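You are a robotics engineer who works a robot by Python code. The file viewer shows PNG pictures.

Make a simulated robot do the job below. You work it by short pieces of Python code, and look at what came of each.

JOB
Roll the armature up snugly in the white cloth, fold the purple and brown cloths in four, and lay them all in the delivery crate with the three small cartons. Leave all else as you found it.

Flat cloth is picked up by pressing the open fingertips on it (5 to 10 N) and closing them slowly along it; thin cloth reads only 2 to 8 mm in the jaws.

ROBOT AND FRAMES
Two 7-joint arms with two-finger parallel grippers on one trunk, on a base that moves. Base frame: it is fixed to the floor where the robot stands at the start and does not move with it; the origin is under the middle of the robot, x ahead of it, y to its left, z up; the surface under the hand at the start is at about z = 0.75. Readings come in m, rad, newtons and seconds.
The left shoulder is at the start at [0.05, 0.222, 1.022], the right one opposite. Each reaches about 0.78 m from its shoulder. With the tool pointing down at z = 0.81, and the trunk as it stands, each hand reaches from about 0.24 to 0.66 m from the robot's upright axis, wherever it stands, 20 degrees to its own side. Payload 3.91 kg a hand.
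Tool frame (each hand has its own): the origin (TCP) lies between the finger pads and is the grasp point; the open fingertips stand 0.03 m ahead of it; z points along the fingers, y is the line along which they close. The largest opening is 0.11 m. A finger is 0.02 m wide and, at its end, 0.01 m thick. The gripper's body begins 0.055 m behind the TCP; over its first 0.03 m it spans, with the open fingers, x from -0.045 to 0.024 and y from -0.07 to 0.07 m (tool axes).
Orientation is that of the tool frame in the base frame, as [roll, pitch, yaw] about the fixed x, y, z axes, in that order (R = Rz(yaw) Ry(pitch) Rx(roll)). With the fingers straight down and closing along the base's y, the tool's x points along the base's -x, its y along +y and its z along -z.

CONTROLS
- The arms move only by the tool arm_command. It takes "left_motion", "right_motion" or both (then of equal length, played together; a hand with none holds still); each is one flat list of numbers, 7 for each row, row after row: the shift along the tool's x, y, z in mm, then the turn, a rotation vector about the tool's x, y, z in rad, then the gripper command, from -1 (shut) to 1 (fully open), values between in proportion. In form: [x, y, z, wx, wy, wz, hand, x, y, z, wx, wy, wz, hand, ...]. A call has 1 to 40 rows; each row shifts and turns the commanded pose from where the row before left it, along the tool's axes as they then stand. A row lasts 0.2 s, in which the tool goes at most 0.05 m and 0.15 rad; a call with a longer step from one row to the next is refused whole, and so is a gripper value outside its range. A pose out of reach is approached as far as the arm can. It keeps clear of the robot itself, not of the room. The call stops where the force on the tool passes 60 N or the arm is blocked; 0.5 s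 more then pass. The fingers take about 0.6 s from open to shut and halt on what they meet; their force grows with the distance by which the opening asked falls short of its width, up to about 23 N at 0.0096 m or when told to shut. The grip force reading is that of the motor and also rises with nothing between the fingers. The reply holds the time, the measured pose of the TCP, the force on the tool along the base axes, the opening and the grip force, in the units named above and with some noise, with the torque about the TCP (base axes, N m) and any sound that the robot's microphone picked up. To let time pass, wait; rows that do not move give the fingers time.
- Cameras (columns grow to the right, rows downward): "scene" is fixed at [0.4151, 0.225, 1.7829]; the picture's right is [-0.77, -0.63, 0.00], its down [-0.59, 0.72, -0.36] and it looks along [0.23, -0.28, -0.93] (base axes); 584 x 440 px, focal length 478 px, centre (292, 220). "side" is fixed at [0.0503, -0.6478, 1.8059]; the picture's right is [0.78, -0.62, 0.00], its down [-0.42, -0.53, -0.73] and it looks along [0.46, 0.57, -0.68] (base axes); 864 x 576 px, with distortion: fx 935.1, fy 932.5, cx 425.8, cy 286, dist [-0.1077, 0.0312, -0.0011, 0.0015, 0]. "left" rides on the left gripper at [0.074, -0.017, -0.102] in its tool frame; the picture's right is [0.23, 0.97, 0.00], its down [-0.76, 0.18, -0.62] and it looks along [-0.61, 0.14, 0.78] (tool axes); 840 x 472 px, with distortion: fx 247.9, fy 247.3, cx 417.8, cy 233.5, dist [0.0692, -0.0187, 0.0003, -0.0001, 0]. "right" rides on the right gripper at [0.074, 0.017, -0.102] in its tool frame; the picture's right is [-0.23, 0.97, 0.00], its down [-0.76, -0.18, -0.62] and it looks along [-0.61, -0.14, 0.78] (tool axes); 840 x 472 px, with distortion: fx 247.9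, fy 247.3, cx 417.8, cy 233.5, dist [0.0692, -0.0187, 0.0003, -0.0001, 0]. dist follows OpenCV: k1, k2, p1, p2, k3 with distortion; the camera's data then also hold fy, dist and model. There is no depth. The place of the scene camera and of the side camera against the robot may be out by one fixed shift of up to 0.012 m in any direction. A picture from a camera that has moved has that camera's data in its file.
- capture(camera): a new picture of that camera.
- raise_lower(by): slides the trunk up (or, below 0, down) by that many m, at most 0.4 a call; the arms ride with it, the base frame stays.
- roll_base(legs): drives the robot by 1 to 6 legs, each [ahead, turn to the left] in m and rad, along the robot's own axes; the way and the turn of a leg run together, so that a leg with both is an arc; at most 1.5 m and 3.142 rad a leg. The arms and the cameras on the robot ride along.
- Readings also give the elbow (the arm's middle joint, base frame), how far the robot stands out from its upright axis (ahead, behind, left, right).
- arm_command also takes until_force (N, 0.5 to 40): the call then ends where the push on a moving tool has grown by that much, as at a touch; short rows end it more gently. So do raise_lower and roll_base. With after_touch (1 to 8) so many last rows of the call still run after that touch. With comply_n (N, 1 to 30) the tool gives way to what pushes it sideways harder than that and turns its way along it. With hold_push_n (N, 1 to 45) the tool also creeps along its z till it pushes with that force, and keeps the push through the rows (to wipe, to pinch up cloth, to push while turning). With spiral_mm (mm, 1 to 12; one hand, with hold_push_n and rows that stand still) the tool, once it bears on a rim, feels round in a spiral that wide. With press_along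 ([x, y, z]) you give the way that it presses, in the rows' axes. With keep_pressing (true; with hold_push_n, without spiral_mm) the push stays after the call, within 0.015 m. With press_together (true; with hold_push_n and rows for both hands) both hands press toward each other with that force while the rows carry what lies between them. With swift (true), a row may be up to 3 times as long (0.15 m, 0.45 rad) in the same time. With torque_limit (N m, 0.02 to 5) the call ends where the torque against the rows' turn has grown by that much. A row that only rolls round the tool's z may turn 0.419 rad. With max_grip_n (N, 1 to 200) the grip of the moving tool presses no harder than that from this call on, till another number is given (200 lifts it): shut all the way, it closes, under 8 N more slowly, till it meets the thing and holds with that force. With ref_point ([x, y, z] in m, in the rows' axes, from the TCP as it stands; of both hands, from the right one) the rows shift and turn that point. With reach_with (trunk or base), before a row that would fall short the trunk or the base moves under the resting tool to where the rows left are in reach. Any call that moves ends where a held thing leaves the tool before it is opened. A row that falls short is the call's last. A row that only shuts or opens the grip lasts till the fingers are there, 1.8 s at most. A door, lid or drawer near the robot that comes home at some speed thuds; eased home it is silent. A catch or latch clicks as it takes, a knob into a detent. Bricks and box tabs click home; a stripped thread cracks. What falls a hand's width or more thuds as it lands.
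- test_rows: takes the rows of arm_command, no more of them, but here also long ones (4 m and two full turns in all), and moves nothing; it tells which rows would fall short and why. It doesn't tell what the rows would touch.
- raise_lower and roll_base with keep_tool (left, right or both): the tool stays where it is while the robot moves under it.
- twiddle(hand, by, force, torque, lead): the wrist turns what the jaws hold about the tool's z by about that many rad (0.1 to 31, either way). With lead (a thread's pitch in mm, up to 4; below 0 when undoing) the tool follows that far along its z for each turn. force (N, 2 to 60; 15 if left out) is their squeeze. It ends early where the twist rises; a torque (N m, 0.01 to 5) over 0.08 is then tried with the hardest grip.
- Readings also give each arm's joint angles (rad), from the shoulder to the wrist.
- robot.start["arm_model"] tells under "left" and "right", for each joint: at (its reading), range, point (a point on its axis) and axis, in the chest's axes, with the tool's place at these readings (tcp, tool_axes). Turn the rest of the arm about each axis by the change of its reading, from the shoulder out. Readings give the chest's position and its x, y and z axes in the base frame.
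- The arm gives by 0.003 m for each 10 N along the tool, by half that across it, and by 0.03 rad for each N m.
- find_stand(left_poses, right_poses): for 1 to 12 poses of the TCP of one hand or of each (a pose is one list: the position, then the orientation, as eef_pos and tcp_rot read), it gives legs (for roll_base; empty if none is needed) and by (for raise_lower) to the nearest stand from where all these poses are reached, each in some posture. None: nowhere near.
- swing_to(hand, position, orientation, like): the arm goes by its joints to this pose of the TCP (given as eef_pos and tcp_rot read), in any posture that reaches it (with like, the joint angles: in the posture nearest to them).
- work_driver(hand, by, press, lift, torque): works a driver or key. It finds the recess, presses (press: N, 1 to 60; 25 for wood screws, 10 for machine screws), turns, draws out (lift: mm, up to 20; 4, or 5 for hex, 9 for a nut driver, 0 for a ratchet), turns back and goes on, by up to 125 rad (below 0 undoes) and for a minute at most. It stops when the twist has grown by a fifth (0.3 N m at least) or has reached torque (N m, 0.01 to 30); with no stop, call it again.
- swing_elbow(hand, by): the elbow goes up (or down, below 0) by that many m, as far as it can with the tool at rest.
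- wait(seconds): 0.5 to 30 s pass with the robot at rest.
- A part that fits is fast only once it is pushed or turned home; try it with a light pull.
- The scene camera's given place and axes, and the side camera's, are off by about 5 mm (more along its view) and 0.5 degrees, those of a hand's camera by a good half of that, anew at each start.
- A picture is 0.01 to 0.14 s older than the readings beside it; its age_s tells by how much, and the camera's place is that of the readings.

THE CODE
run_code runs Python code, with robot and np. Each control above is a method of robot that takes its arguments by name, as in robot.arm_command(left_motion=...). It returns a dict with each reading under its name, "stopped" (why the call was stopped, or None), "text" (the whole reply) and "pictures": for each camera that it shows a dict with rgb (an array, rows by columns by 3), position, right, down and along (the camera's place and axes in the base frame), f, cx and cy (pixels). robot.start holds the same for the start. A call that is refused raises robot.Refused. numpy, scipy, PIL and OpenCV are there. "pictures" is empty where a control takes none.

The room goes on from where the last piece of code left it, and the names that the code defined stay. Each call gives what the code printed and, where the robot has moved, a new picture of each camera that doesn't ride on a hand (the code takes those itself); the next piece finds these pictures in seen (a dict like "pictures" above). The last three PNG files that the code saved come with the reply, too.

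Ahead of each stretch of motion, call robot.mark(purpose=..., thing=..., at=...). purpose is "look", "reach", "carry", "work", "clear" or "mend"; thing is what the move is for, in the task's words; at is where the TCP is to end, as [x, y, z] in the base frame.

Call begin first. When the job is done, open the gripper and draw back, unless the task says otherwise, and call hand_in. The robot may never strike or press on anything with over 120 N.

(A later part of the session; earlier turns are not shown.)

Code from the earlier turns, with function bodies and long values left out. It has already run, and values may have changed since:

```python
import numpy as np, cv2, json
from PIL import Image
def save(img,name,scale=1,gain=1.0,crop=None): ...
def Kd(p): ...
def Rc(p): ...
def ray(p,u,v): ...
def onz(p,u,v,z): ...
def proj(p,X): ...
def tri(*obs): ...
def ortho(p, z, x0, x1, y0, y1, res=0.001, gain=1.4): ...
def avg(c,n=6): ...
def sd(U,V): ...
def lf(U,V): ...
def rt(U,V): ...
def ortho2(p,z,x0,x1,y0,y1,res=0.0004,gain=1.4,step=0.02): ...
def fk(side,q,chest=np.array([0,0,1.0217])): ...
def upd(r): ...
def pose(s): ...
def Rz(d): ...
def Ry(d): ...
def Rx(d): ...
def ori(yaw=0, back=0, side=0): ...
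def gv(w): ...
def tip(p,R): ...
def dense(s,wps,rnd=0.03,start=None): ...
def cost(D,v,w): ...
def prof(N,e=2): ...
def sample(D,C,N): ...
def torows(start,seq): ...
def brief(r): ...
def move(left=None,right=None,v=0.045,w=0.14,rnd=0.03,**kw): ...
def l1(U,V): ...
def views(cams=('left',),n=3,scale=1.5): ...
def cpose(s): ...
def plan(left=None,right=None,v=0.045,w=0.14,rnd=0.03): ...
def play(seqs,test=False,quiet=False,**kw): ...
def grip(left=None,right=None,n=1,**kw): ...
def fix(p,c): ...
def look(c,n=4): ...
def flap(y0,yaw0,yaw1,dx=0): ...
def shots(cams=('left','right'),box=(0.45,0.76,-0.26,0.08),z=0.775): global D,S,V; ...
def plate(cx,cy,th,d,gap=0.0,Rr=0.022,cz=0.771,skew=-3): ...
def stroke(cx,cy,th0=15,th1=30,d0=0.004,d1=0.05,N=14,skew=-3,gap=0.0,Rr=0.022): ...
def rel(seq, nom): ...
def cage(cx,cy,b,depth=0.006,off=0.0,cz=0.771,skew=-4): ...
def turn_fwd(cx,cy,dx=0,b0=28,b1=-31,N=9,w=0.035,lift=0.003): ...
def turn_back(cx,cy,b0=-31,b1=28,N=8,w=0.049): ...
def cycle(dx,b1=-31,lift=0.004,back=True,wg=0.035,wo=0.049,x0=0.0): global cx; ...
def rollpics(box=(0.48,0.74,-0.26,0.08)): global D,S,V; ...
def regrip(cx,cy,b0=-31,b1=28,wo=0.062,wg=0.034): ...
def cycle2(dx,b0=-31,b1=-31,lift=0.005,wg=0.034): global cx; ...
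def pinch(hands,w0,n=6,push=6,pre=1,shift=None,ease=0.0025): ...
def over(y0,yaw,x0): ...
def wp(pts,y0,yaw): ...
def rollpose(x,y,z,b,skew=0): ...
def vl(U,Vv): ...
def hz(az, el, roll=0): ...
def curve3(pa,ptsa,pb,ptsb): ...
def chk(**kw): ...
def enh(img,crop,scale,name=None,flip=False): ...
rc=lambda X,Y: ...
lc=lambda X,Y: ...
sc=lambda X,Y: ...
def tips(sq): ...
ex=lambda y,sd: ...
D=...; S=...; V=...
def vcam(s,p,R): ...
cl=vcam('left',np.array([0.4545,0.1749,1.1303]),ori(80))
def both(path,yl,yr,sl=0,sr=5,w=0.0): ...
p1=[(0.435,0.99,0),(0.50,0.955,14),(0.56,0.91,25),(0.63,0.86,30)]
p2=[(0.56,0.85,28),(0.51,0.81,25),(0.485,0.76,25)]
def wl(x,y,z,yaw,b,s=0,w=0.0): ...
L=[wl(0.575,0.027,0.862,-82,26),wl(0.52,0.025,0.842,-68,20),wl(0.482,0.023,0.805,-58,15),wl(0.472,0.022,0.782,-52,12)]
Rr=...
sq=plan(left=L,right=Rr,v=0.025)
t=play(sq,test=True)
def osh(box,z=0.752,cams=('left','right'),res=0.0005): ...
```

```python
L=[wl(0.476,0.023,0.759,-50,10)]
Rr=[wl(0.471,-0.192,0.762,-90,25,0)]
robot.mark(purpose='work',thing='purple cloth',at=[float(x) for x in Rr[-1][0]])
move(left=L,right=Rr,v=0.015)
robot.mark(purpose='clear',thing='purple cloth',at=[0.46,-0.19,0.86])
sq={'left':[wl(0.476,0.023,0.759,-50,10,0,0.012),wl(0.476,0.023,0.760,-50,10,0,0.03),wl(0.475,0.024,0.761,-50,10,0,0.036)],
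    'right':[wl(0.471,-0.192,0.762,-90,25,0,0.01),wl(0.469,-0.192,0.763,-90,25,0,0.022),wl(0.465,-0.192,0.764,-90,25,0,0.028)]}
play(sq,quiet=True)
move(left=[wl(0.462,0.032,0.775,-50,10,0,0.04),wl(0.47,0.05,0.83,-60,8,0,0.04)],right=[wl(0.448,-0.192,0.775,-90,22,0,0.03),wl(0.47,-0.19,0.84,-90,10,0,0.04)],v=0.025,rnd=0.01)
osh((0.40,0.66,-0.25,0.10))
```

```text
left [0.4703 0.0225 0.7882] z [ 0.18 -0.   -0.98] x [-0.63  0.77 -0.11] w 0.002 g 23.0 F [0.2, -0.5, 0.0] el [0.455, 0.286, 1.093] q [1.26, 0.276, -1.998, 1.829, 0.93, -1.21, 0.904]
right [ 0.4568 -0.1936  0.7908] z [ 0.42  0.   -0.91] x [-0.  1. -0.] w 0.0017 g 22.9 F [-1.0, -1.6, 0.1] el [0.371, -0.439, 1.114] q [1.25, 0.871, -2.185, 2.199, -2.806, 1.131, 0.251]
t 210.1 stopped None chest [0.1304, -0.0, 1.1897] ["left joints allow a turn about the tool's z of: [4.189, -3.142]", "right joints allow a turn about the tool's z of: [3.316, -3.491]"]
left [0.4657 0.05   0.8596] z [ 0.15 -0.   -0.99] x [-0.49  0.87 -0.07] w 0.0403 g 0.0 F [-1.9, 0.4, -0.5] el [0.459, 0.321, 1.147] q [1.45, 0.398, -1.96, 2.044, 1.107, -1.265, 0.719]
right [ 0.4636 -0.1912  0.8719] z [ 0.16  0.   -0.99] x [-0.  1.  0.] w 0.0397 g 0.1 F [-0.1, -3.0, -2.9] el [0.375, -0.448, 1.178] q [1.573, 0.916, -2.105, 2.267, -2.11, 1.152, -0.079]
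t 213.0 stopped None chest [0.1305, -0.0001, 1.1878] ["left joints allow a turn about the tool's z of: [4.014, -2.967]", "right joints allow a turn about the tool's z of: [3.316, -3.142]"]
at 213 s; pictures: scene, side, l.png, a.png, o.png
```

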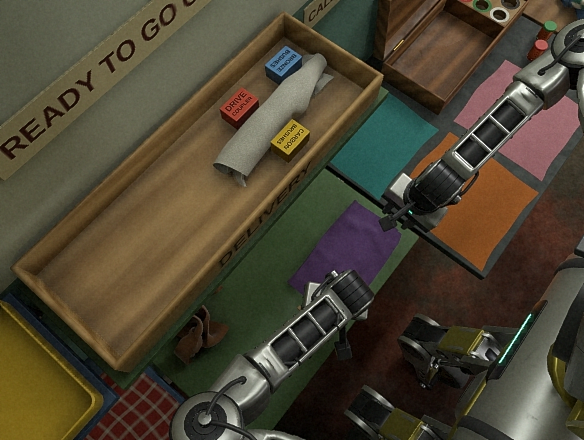

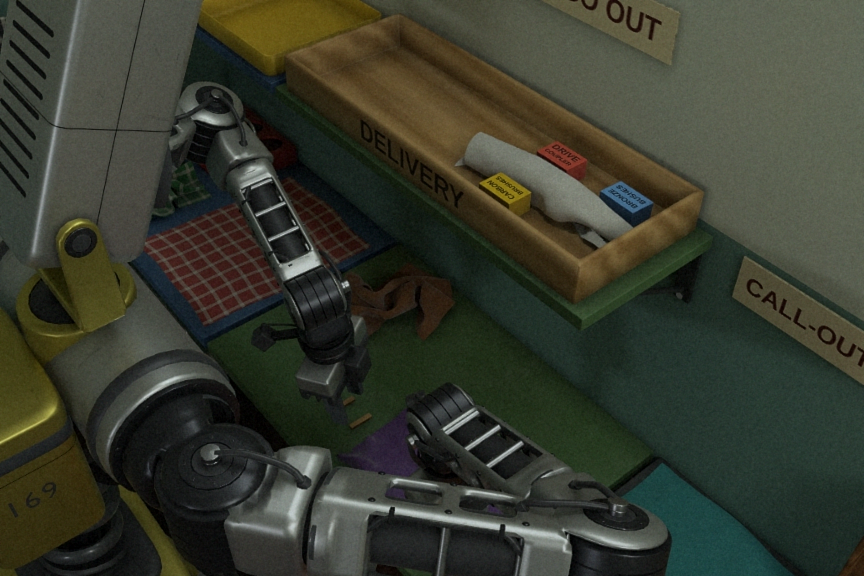

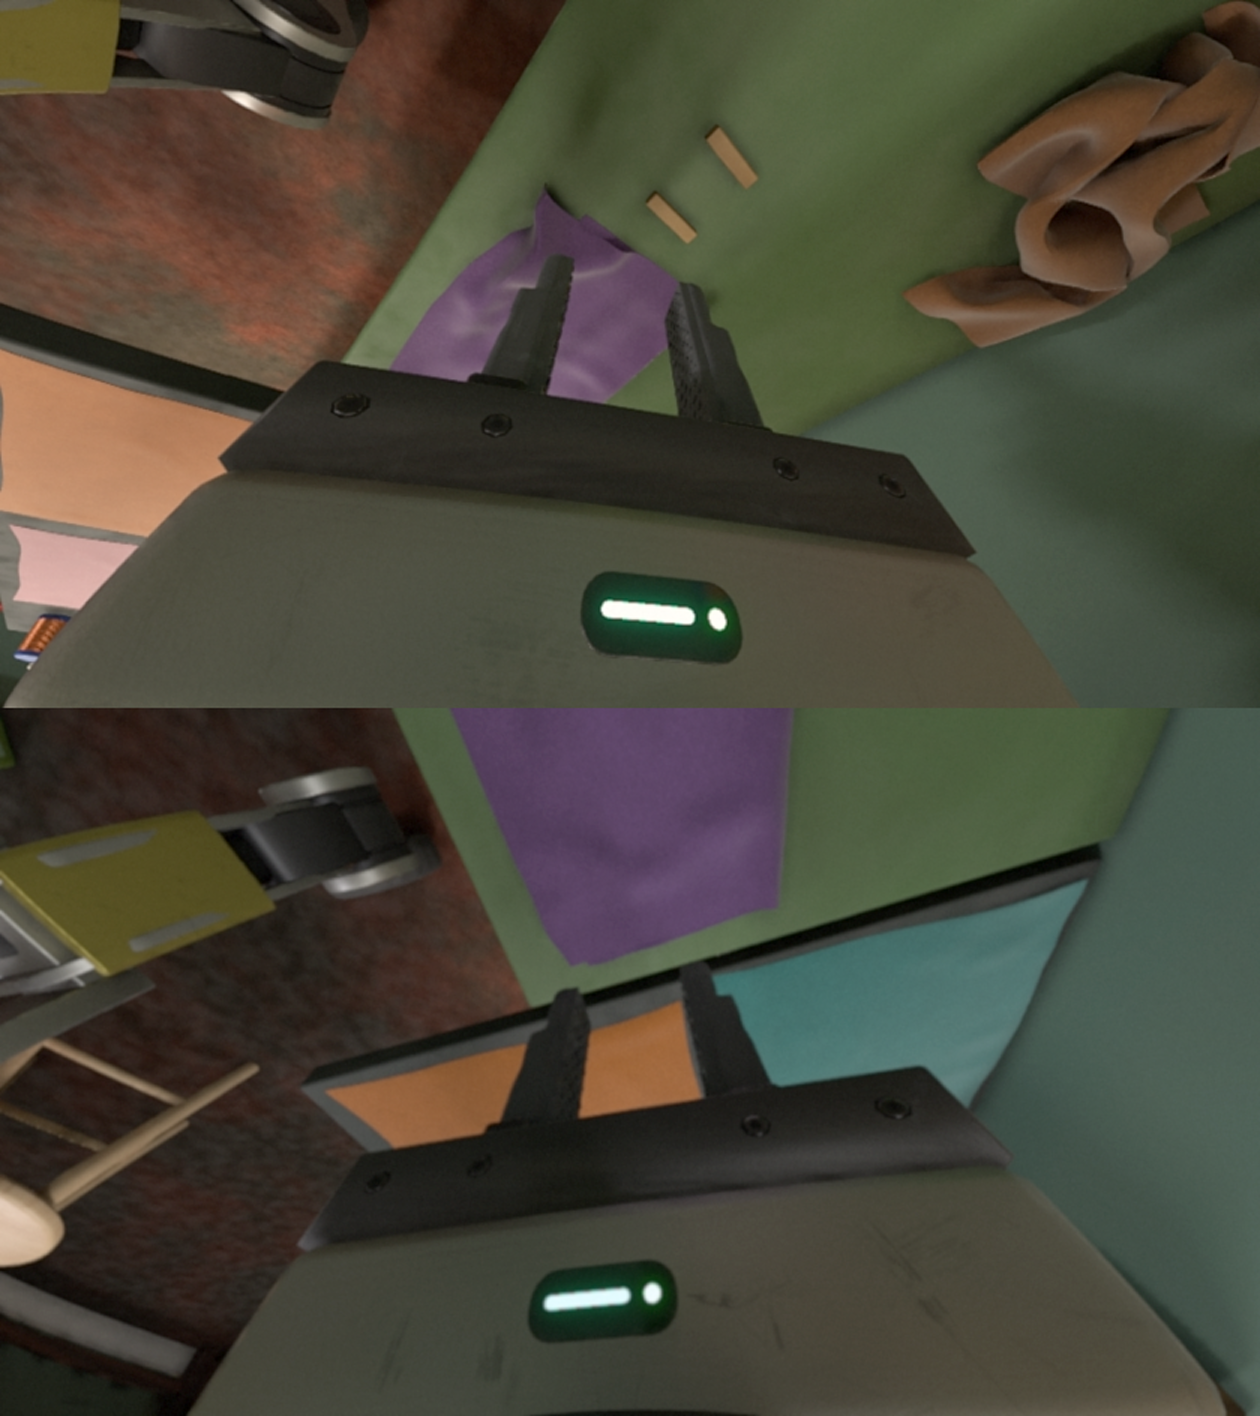

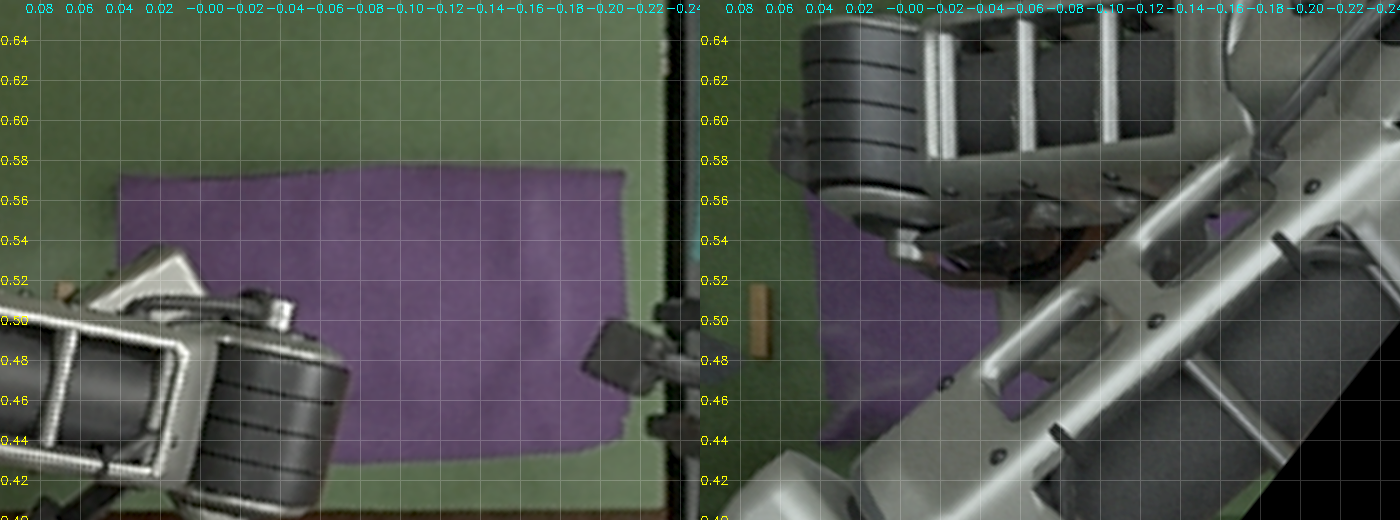

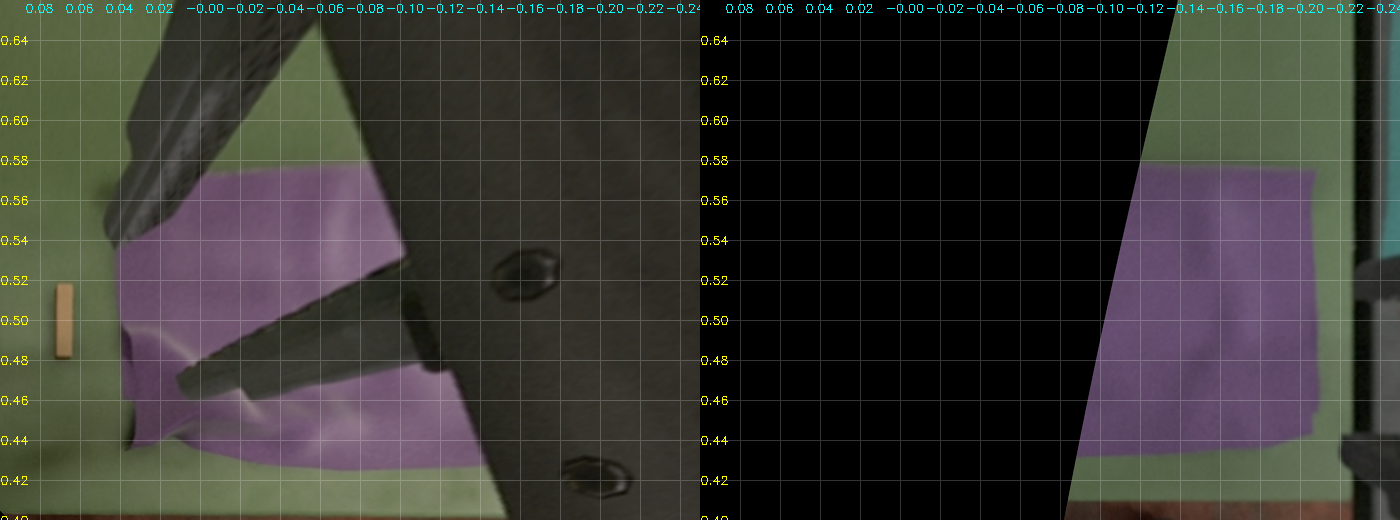

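```python
def pair(m,psi,tau,half=0.041,sp=19,w=0.0):
    M=Rz(psi)@Rx(tau);out=[]
    for sg in(-1,1):
        R=M@ori(0,-sg*sp);out.append((tip(np.array(m)+M@np.array([sg*half,0,0]),R),R,w))
    return out
def pairs(lst,**kw):
    P=[pair(*a,**kw) for a in lst];return [p[0] for p in P],[p[1] for p in P]
m0=(0.517,-0.181)
La,Ra=pairs([((*m0,0.80),0,0),((*m0,0.765),0,0)],w=0.036)
La=[wl(0.45,-0.07,0.83,-25,15,0,0.036)]+La;Ra=[wl(0.54,-0.19,0.835,-45,-10,0,0.036)]+Ra
print(chk(left=La,right=Ra))
fold=[((0.505,-0.16,0.84),-15,0),((0.47,-0.11,0.93),-55,0),((0.44,-0.06,0.985),-90,0),((0.49,-0.06,0.94),-90,8),((0.55,-0.06,0.895),-90,18),((0.615,-0.06,0.845),-90,22),((0.56,-0.06,0.835),-90,18),((0.52,-0.06,0.80),-90,12),((0.505,-0.06,0.765),-90,5)]
Lf,Rf=pairs(fold)
print(chk(left=La+Lf,right=Ra+Rf))
```

```text
15 rows: every row is in reach
32 rows: every row is in reach
at 213 s; pictures: scene, side
```

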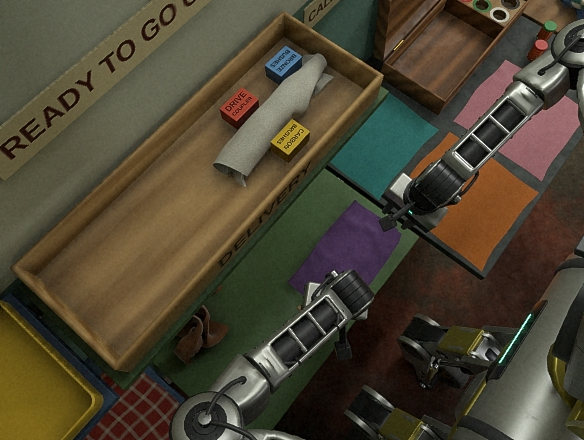

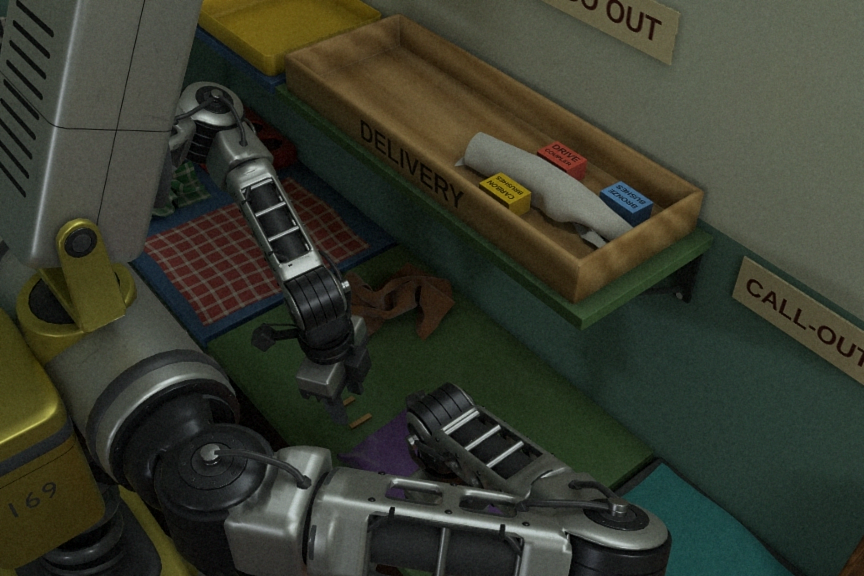

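```python
def shelf_clear(sq):
    out={}
    for s,q in sq.items():
        best=9
        for p,R,w in q:
            pts=[(p+R@np.array(a),r) for a,r in[((0,0,-0.19),0.055),((0,0,-0.14),0.045),((0.08,0,-0.105),0.025)]+[((x,y,z),0.003) for x in(-0.045,0.024) for y in(-0.07,0.07) for z in(-0.055,-0.11)]]
            for c,r in pts:
                dx=max(0.577-c[0],0);dz=max(1.12-c[2],c[2]-1.194,0);dy=max(-0.228-c[1],c[1]-0.345,0)
                best=min(best,np.sqrt(dx*dx+dy*dy+dz*dz)-r)
        out[s]=round(best,3)
    return out
lift=[((0.50,-0.165,0.80),-20,0),((0.465,-0.13,0.85),-55,0),((0.445,-0.08,0.92),-82,0),((0.44,-0.06,0.98),-90,0)]
Lf,Rf=pairs(lift+fold[3:])
print(shelf_clear(plan(left=La+Lf,right=Ra+Rf)),chk(left=La+Lf,right=Ra+Rf))
sq=plan(left=La,right=Ra,v=0.035)
robot.mark(purpose='reach',thing='purple cloth',at=[float(x) for x in Ra[-1][0]])
play(sq)
osh((0.40,0.66,-0.25,0.10))
```

```text
{'left': np.float64(0.03), 'right': np.float64(0.014)} 33 rows: every row is in reach
left [ 0.4657 -0.1809  0.7927] z [ 0.33  0.   -0.94] x [-0.94  0.   -0.33] w 0.0371 g 0.1 F [1.7, -0.2, 1.1] el [0.414, 0.096, 1.053] q [1.068, -0.375, -1.871, 1.178, 0.827, -1.365, 1.756]
right [ 0.5661 -0.1816  0.794 ] z [-0.33 -0.   -0.94] x [-0.94 -0.    0.33] w 0.0368 g 0.0 F [-1.4, -1.4, 0.1] el [0.444, -0.346, 1.123] q [1.356, 0.487, -1.983, 1.248, -1.351, 1.272, -2.438]
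t 216.5 stopped None chest [0.1304, 0.0, 1.1886] ["left joints allow a turn about the tool's z of: [4.712, -1.571]", "right joints allow a turn about the tool's z of: [5.585, -0.524]"]
at 216 s; pictures: scene, side, l.png, a.png, o.png
```

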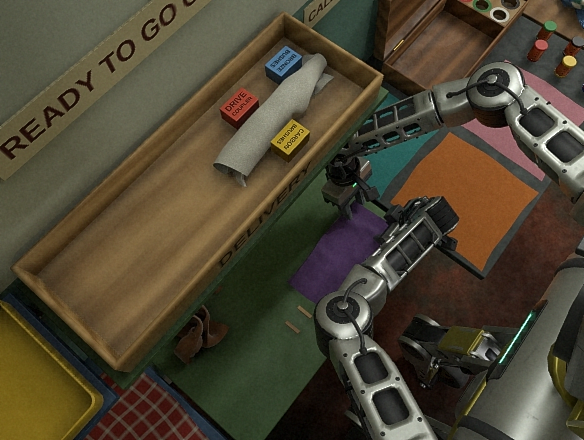

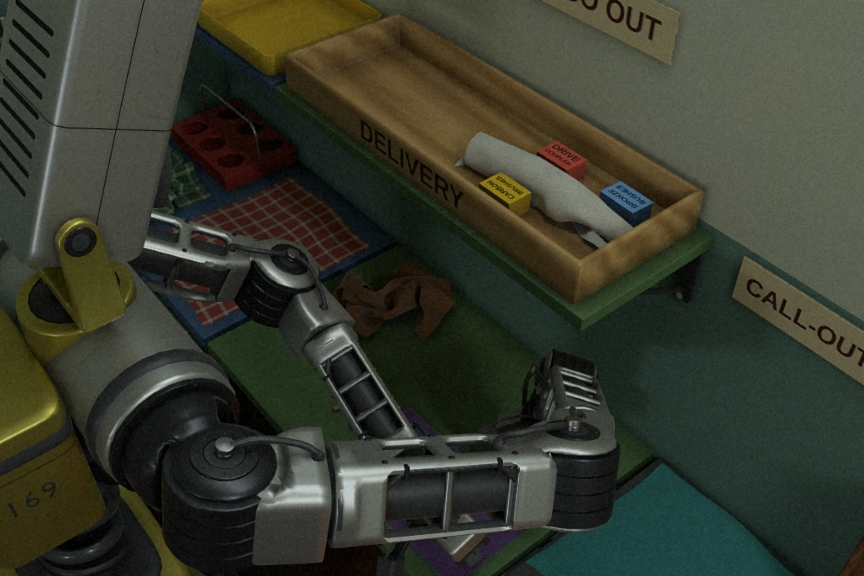

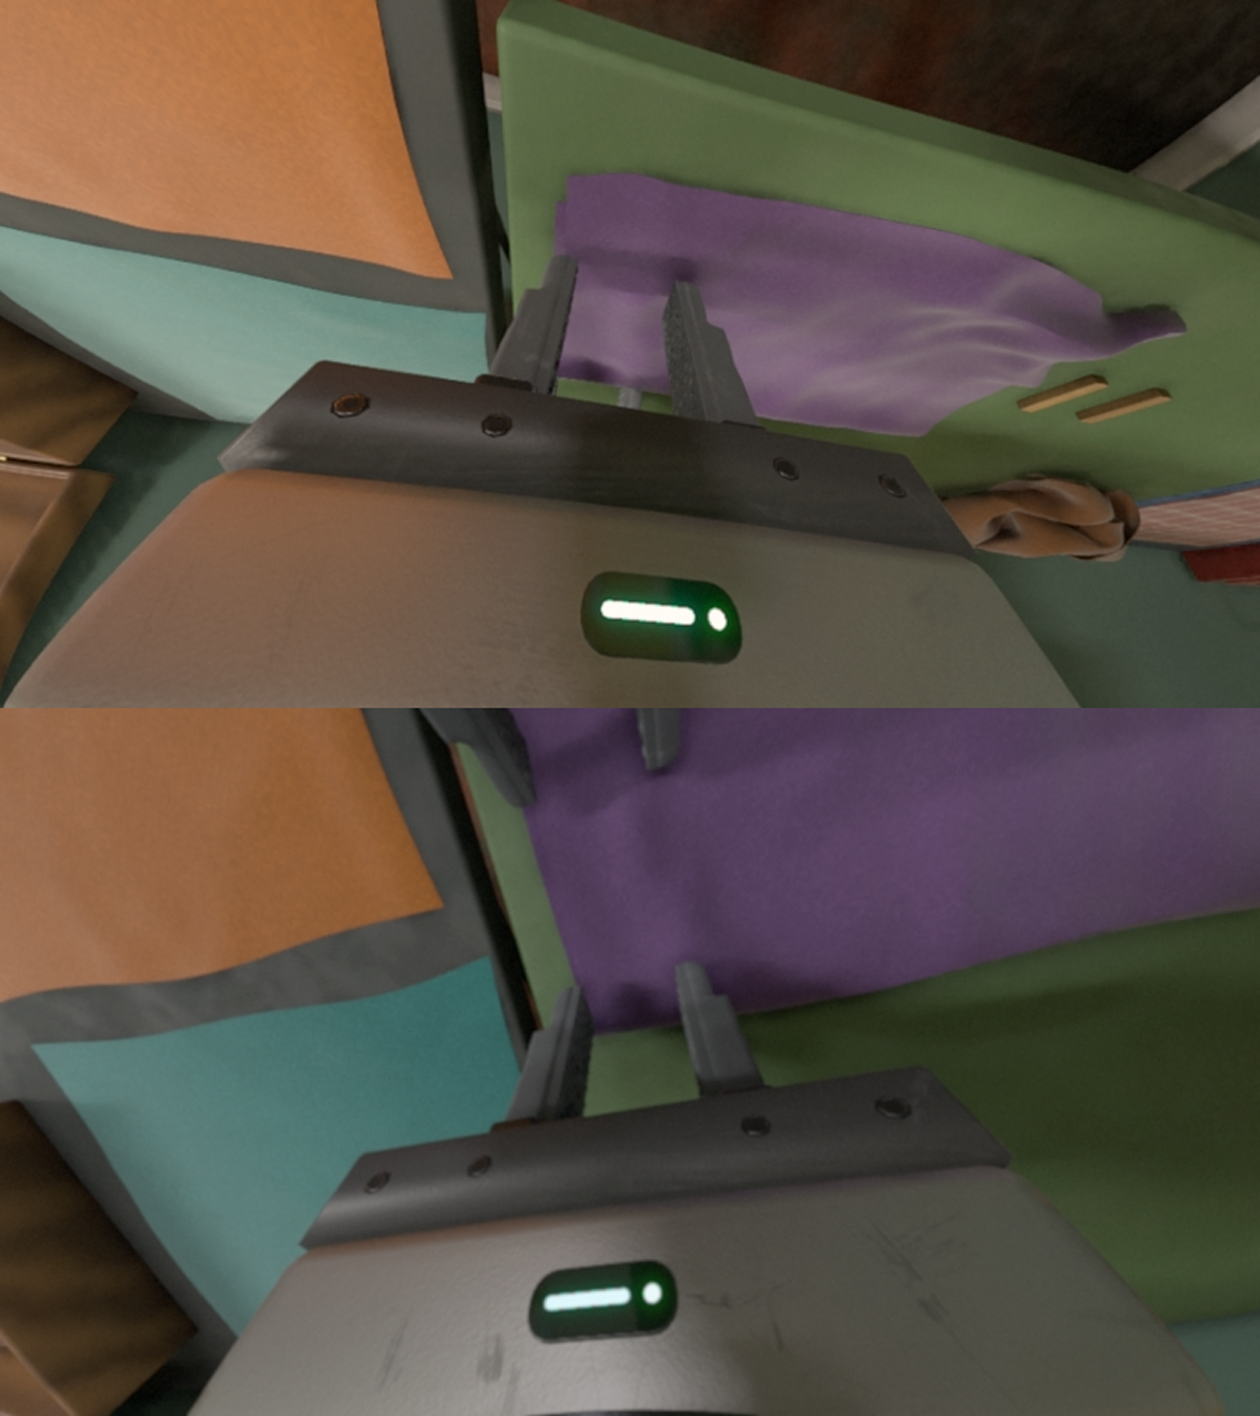

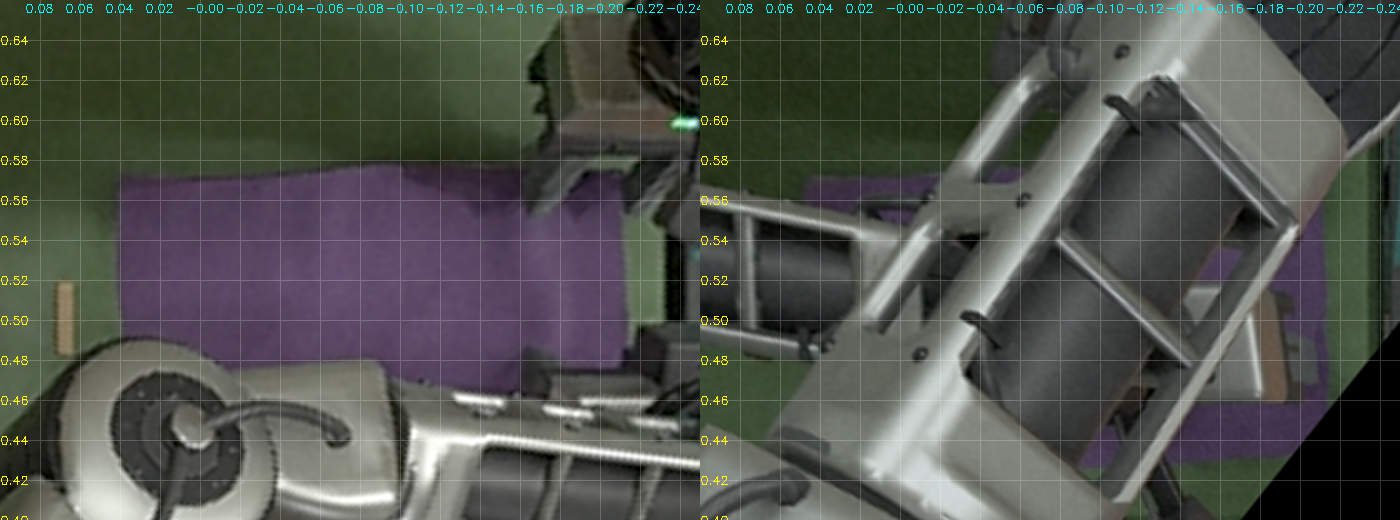

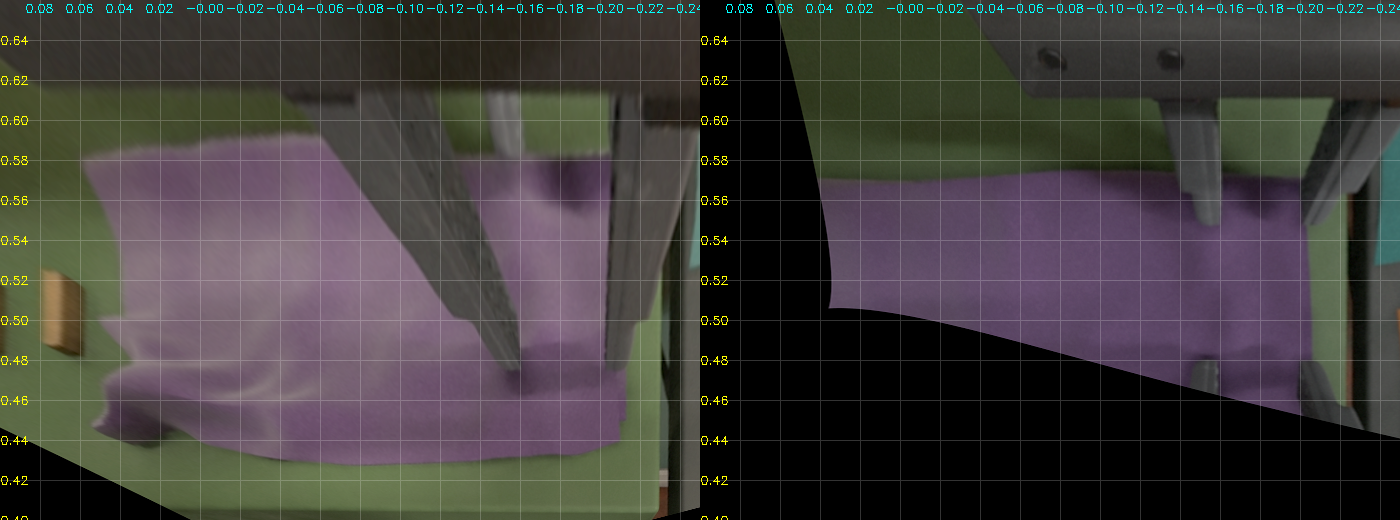

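```python
La,Ra=pairs([((0.516,-0.179,0.757),0,0)],w=0.036,half=0.040)
robot.mark(purpose='reach',thing='purple cloth',at=[float(x) for x in Ra[-1][0]])
move(left=La,right=Ra,v=0.015)
pinch(('left','right'),0.036)
osh((0.40,0.66,-0.25,0.10))
```

```text
left [ 0.4656 -0.179   0.785 ] z [ 0.33  0.   -0.94] x [-0.94  0.   -0.33] w 0.0362 g 0.0 F [-0.8, 0.4, -0.8] el [0.412, 0.096, 1.049] q [1.052, -0.372, -1.88, 1.164, 0.815, -1.349, 1.752]
right [ 0.5637 -0.18    0.7858] z [-0.33 -0.   -0.94] x [-0.94 -0.    0.33] w 0.0365 g 0.1 F [-2.6, -1.2, 0.6] el [0.444, -0.343, 1.118] q [1.339, 0.478, -1.984, 1.236, -1.356, 1.26, -2.44]
t 217.5 stopped None chest [0.1304, 0.0, 1.1886] ["left joints allow a turn about the tool's z of: [4.712, -1.571]", "right joints allow a turn about the tool's z of: [5.585, -0.524]"]
left [ 0.4667 -0.1795  0.7835] z [ 0.33 -0.01 -0.95] x [-0.95 -0.   -0.33] w 0.002 g 23.0 F [-2.0, -0.6, 6.0] el [0.412, 0.097, 1.048] q [1.045, -0.368, -1.876, 1.159, 0.808, -1.337, 1.745]
right [ 0.5625 -0.1793  0.7831] z [-0.33 -0.   -0.94] x [-0.94 -0.01  0.33] w 0.0023 g 22.4 F [-2.4, 0.2, 7.3] el [0.444, -0.342, 1.116] q [1.33, 0.476, -1.983, 1.23, -1.36, 1.257, -2.445]
t 224.1 stopped None chest [0.1295, 0.0004, 1.1886] ["left joints allow a turn about the tool's z of: [0.698, -1.571]", "right joints allow a turn about the tool's z of: [5.585, -0.524]"]
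left [ 0.4675 -0.1789  0.784 ] z [ 0.33 -0.01 -0.95] x [-0.95 -0.   -0.33] w 0.002 g 22.8 F [-0.3, -0.1, -0.1] el [0.412, 0.098, 1.048] q [1.049, -0.365, -1.873, 1.162, 0.812, -1.342, 1.745]
right [ 0.562  -0.1794  0.7833] z [-0.33 -0.   -0.94] x [-0.94 -0.01  0.33] w 0.0023 g 22.0 F [-1.1, 0.3, 1.2] el [0.443, -0.343, 1.116] q [1.332, 0.48, -1.983, 1.237, -1.361, 1.257, -2.442]
t 224.9 stopped None chest [0.1304, 0.0001, 1.1884] ["left joints allow a turn about the tool's z of: [4.712, -1.571]", "right joints allow a turn about the tool's z of: [5.585, -0.524]"]
at 225 s; pictures: scene, side, l.png, a.png, o.png
```

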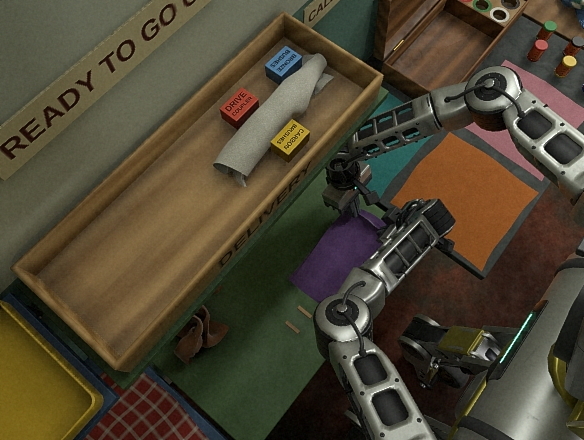

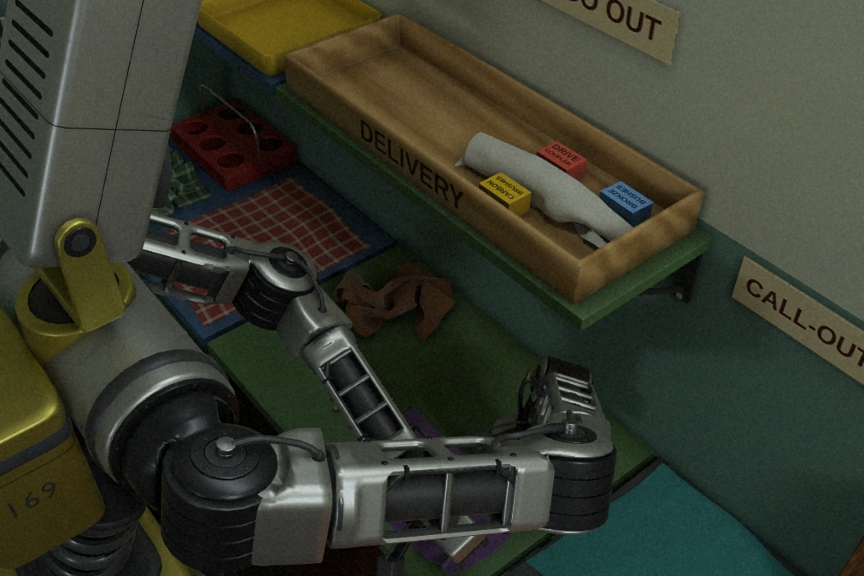

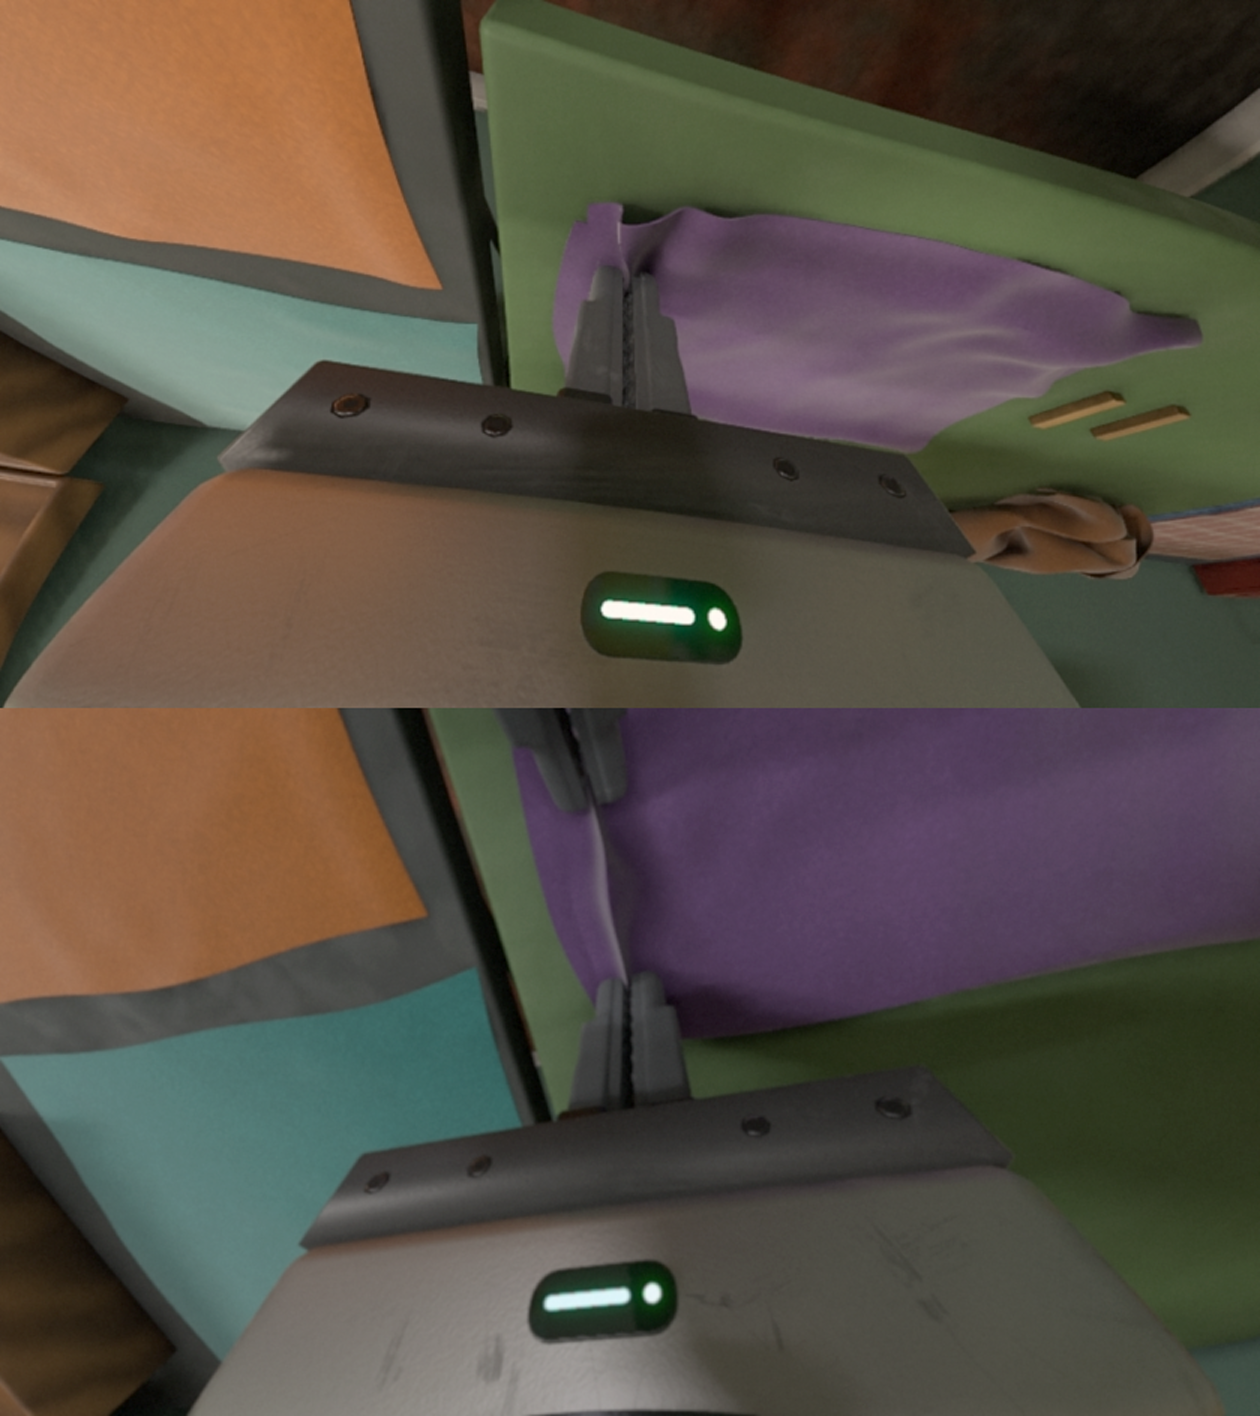

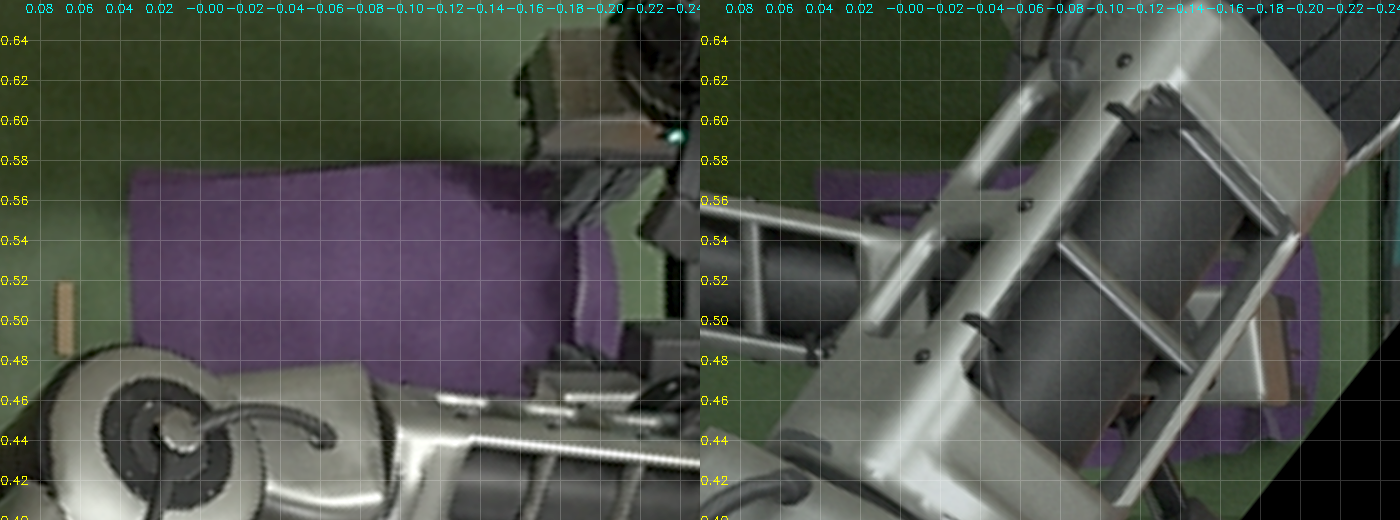

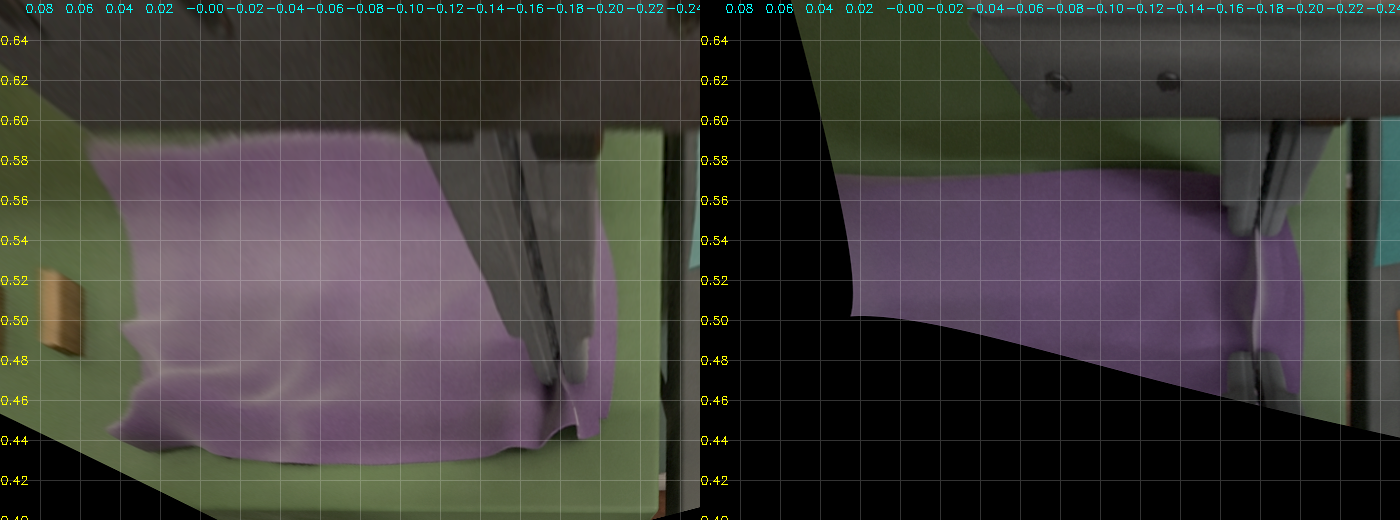

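```python
Lf,Rf=pairs([((0.512,-0.175,0.775),-4,0),((0.50,-0.165,0.80),-18,0)],half=0.0385)
robot.mark(purpose='work',thing='purple cloth',at=[float(x) for x in Rf[-1][0]])
move(left=Lf,right=Rf,v=0.02)
osh((0.40,0.66,-0.25,0.10))
```

```text
left [ 0.4539 -0.1504  0.8288] z [ 0.31 -0.09 -0.95] x [-0.9   0.29 -0.32] w 0.002 g 22.5 F [1.6, 1.5, -0.4] el [0.444, 0.145, 1.073] q [1.175, -0.199, -1.847, 1.52, 0.848, -1.368, 1.567]
right [ 0.5455 -0.1796  0.827 ] z [-0.31  0.1  -0.95] x [-0.9   0.3   0.32] w 0.002 g 21.9 F [-1.2, -0.6, -1.9] el [0.428, -0.383, 1.142] q [1.417, 0.63, -1.957, 1.47, -1.333, 1.227, -2.068]
t 226.2 stopped None chest [0.1304, -0.0001, 1.1886] ["left joints allow a turn about the tool's z of: [4.712, -1.92]", "right joints allow a turn about the tool's z of: [5.236, -0.873]"]
at 226 s; pictures: scene, side, l.png, a.png, o.png
```

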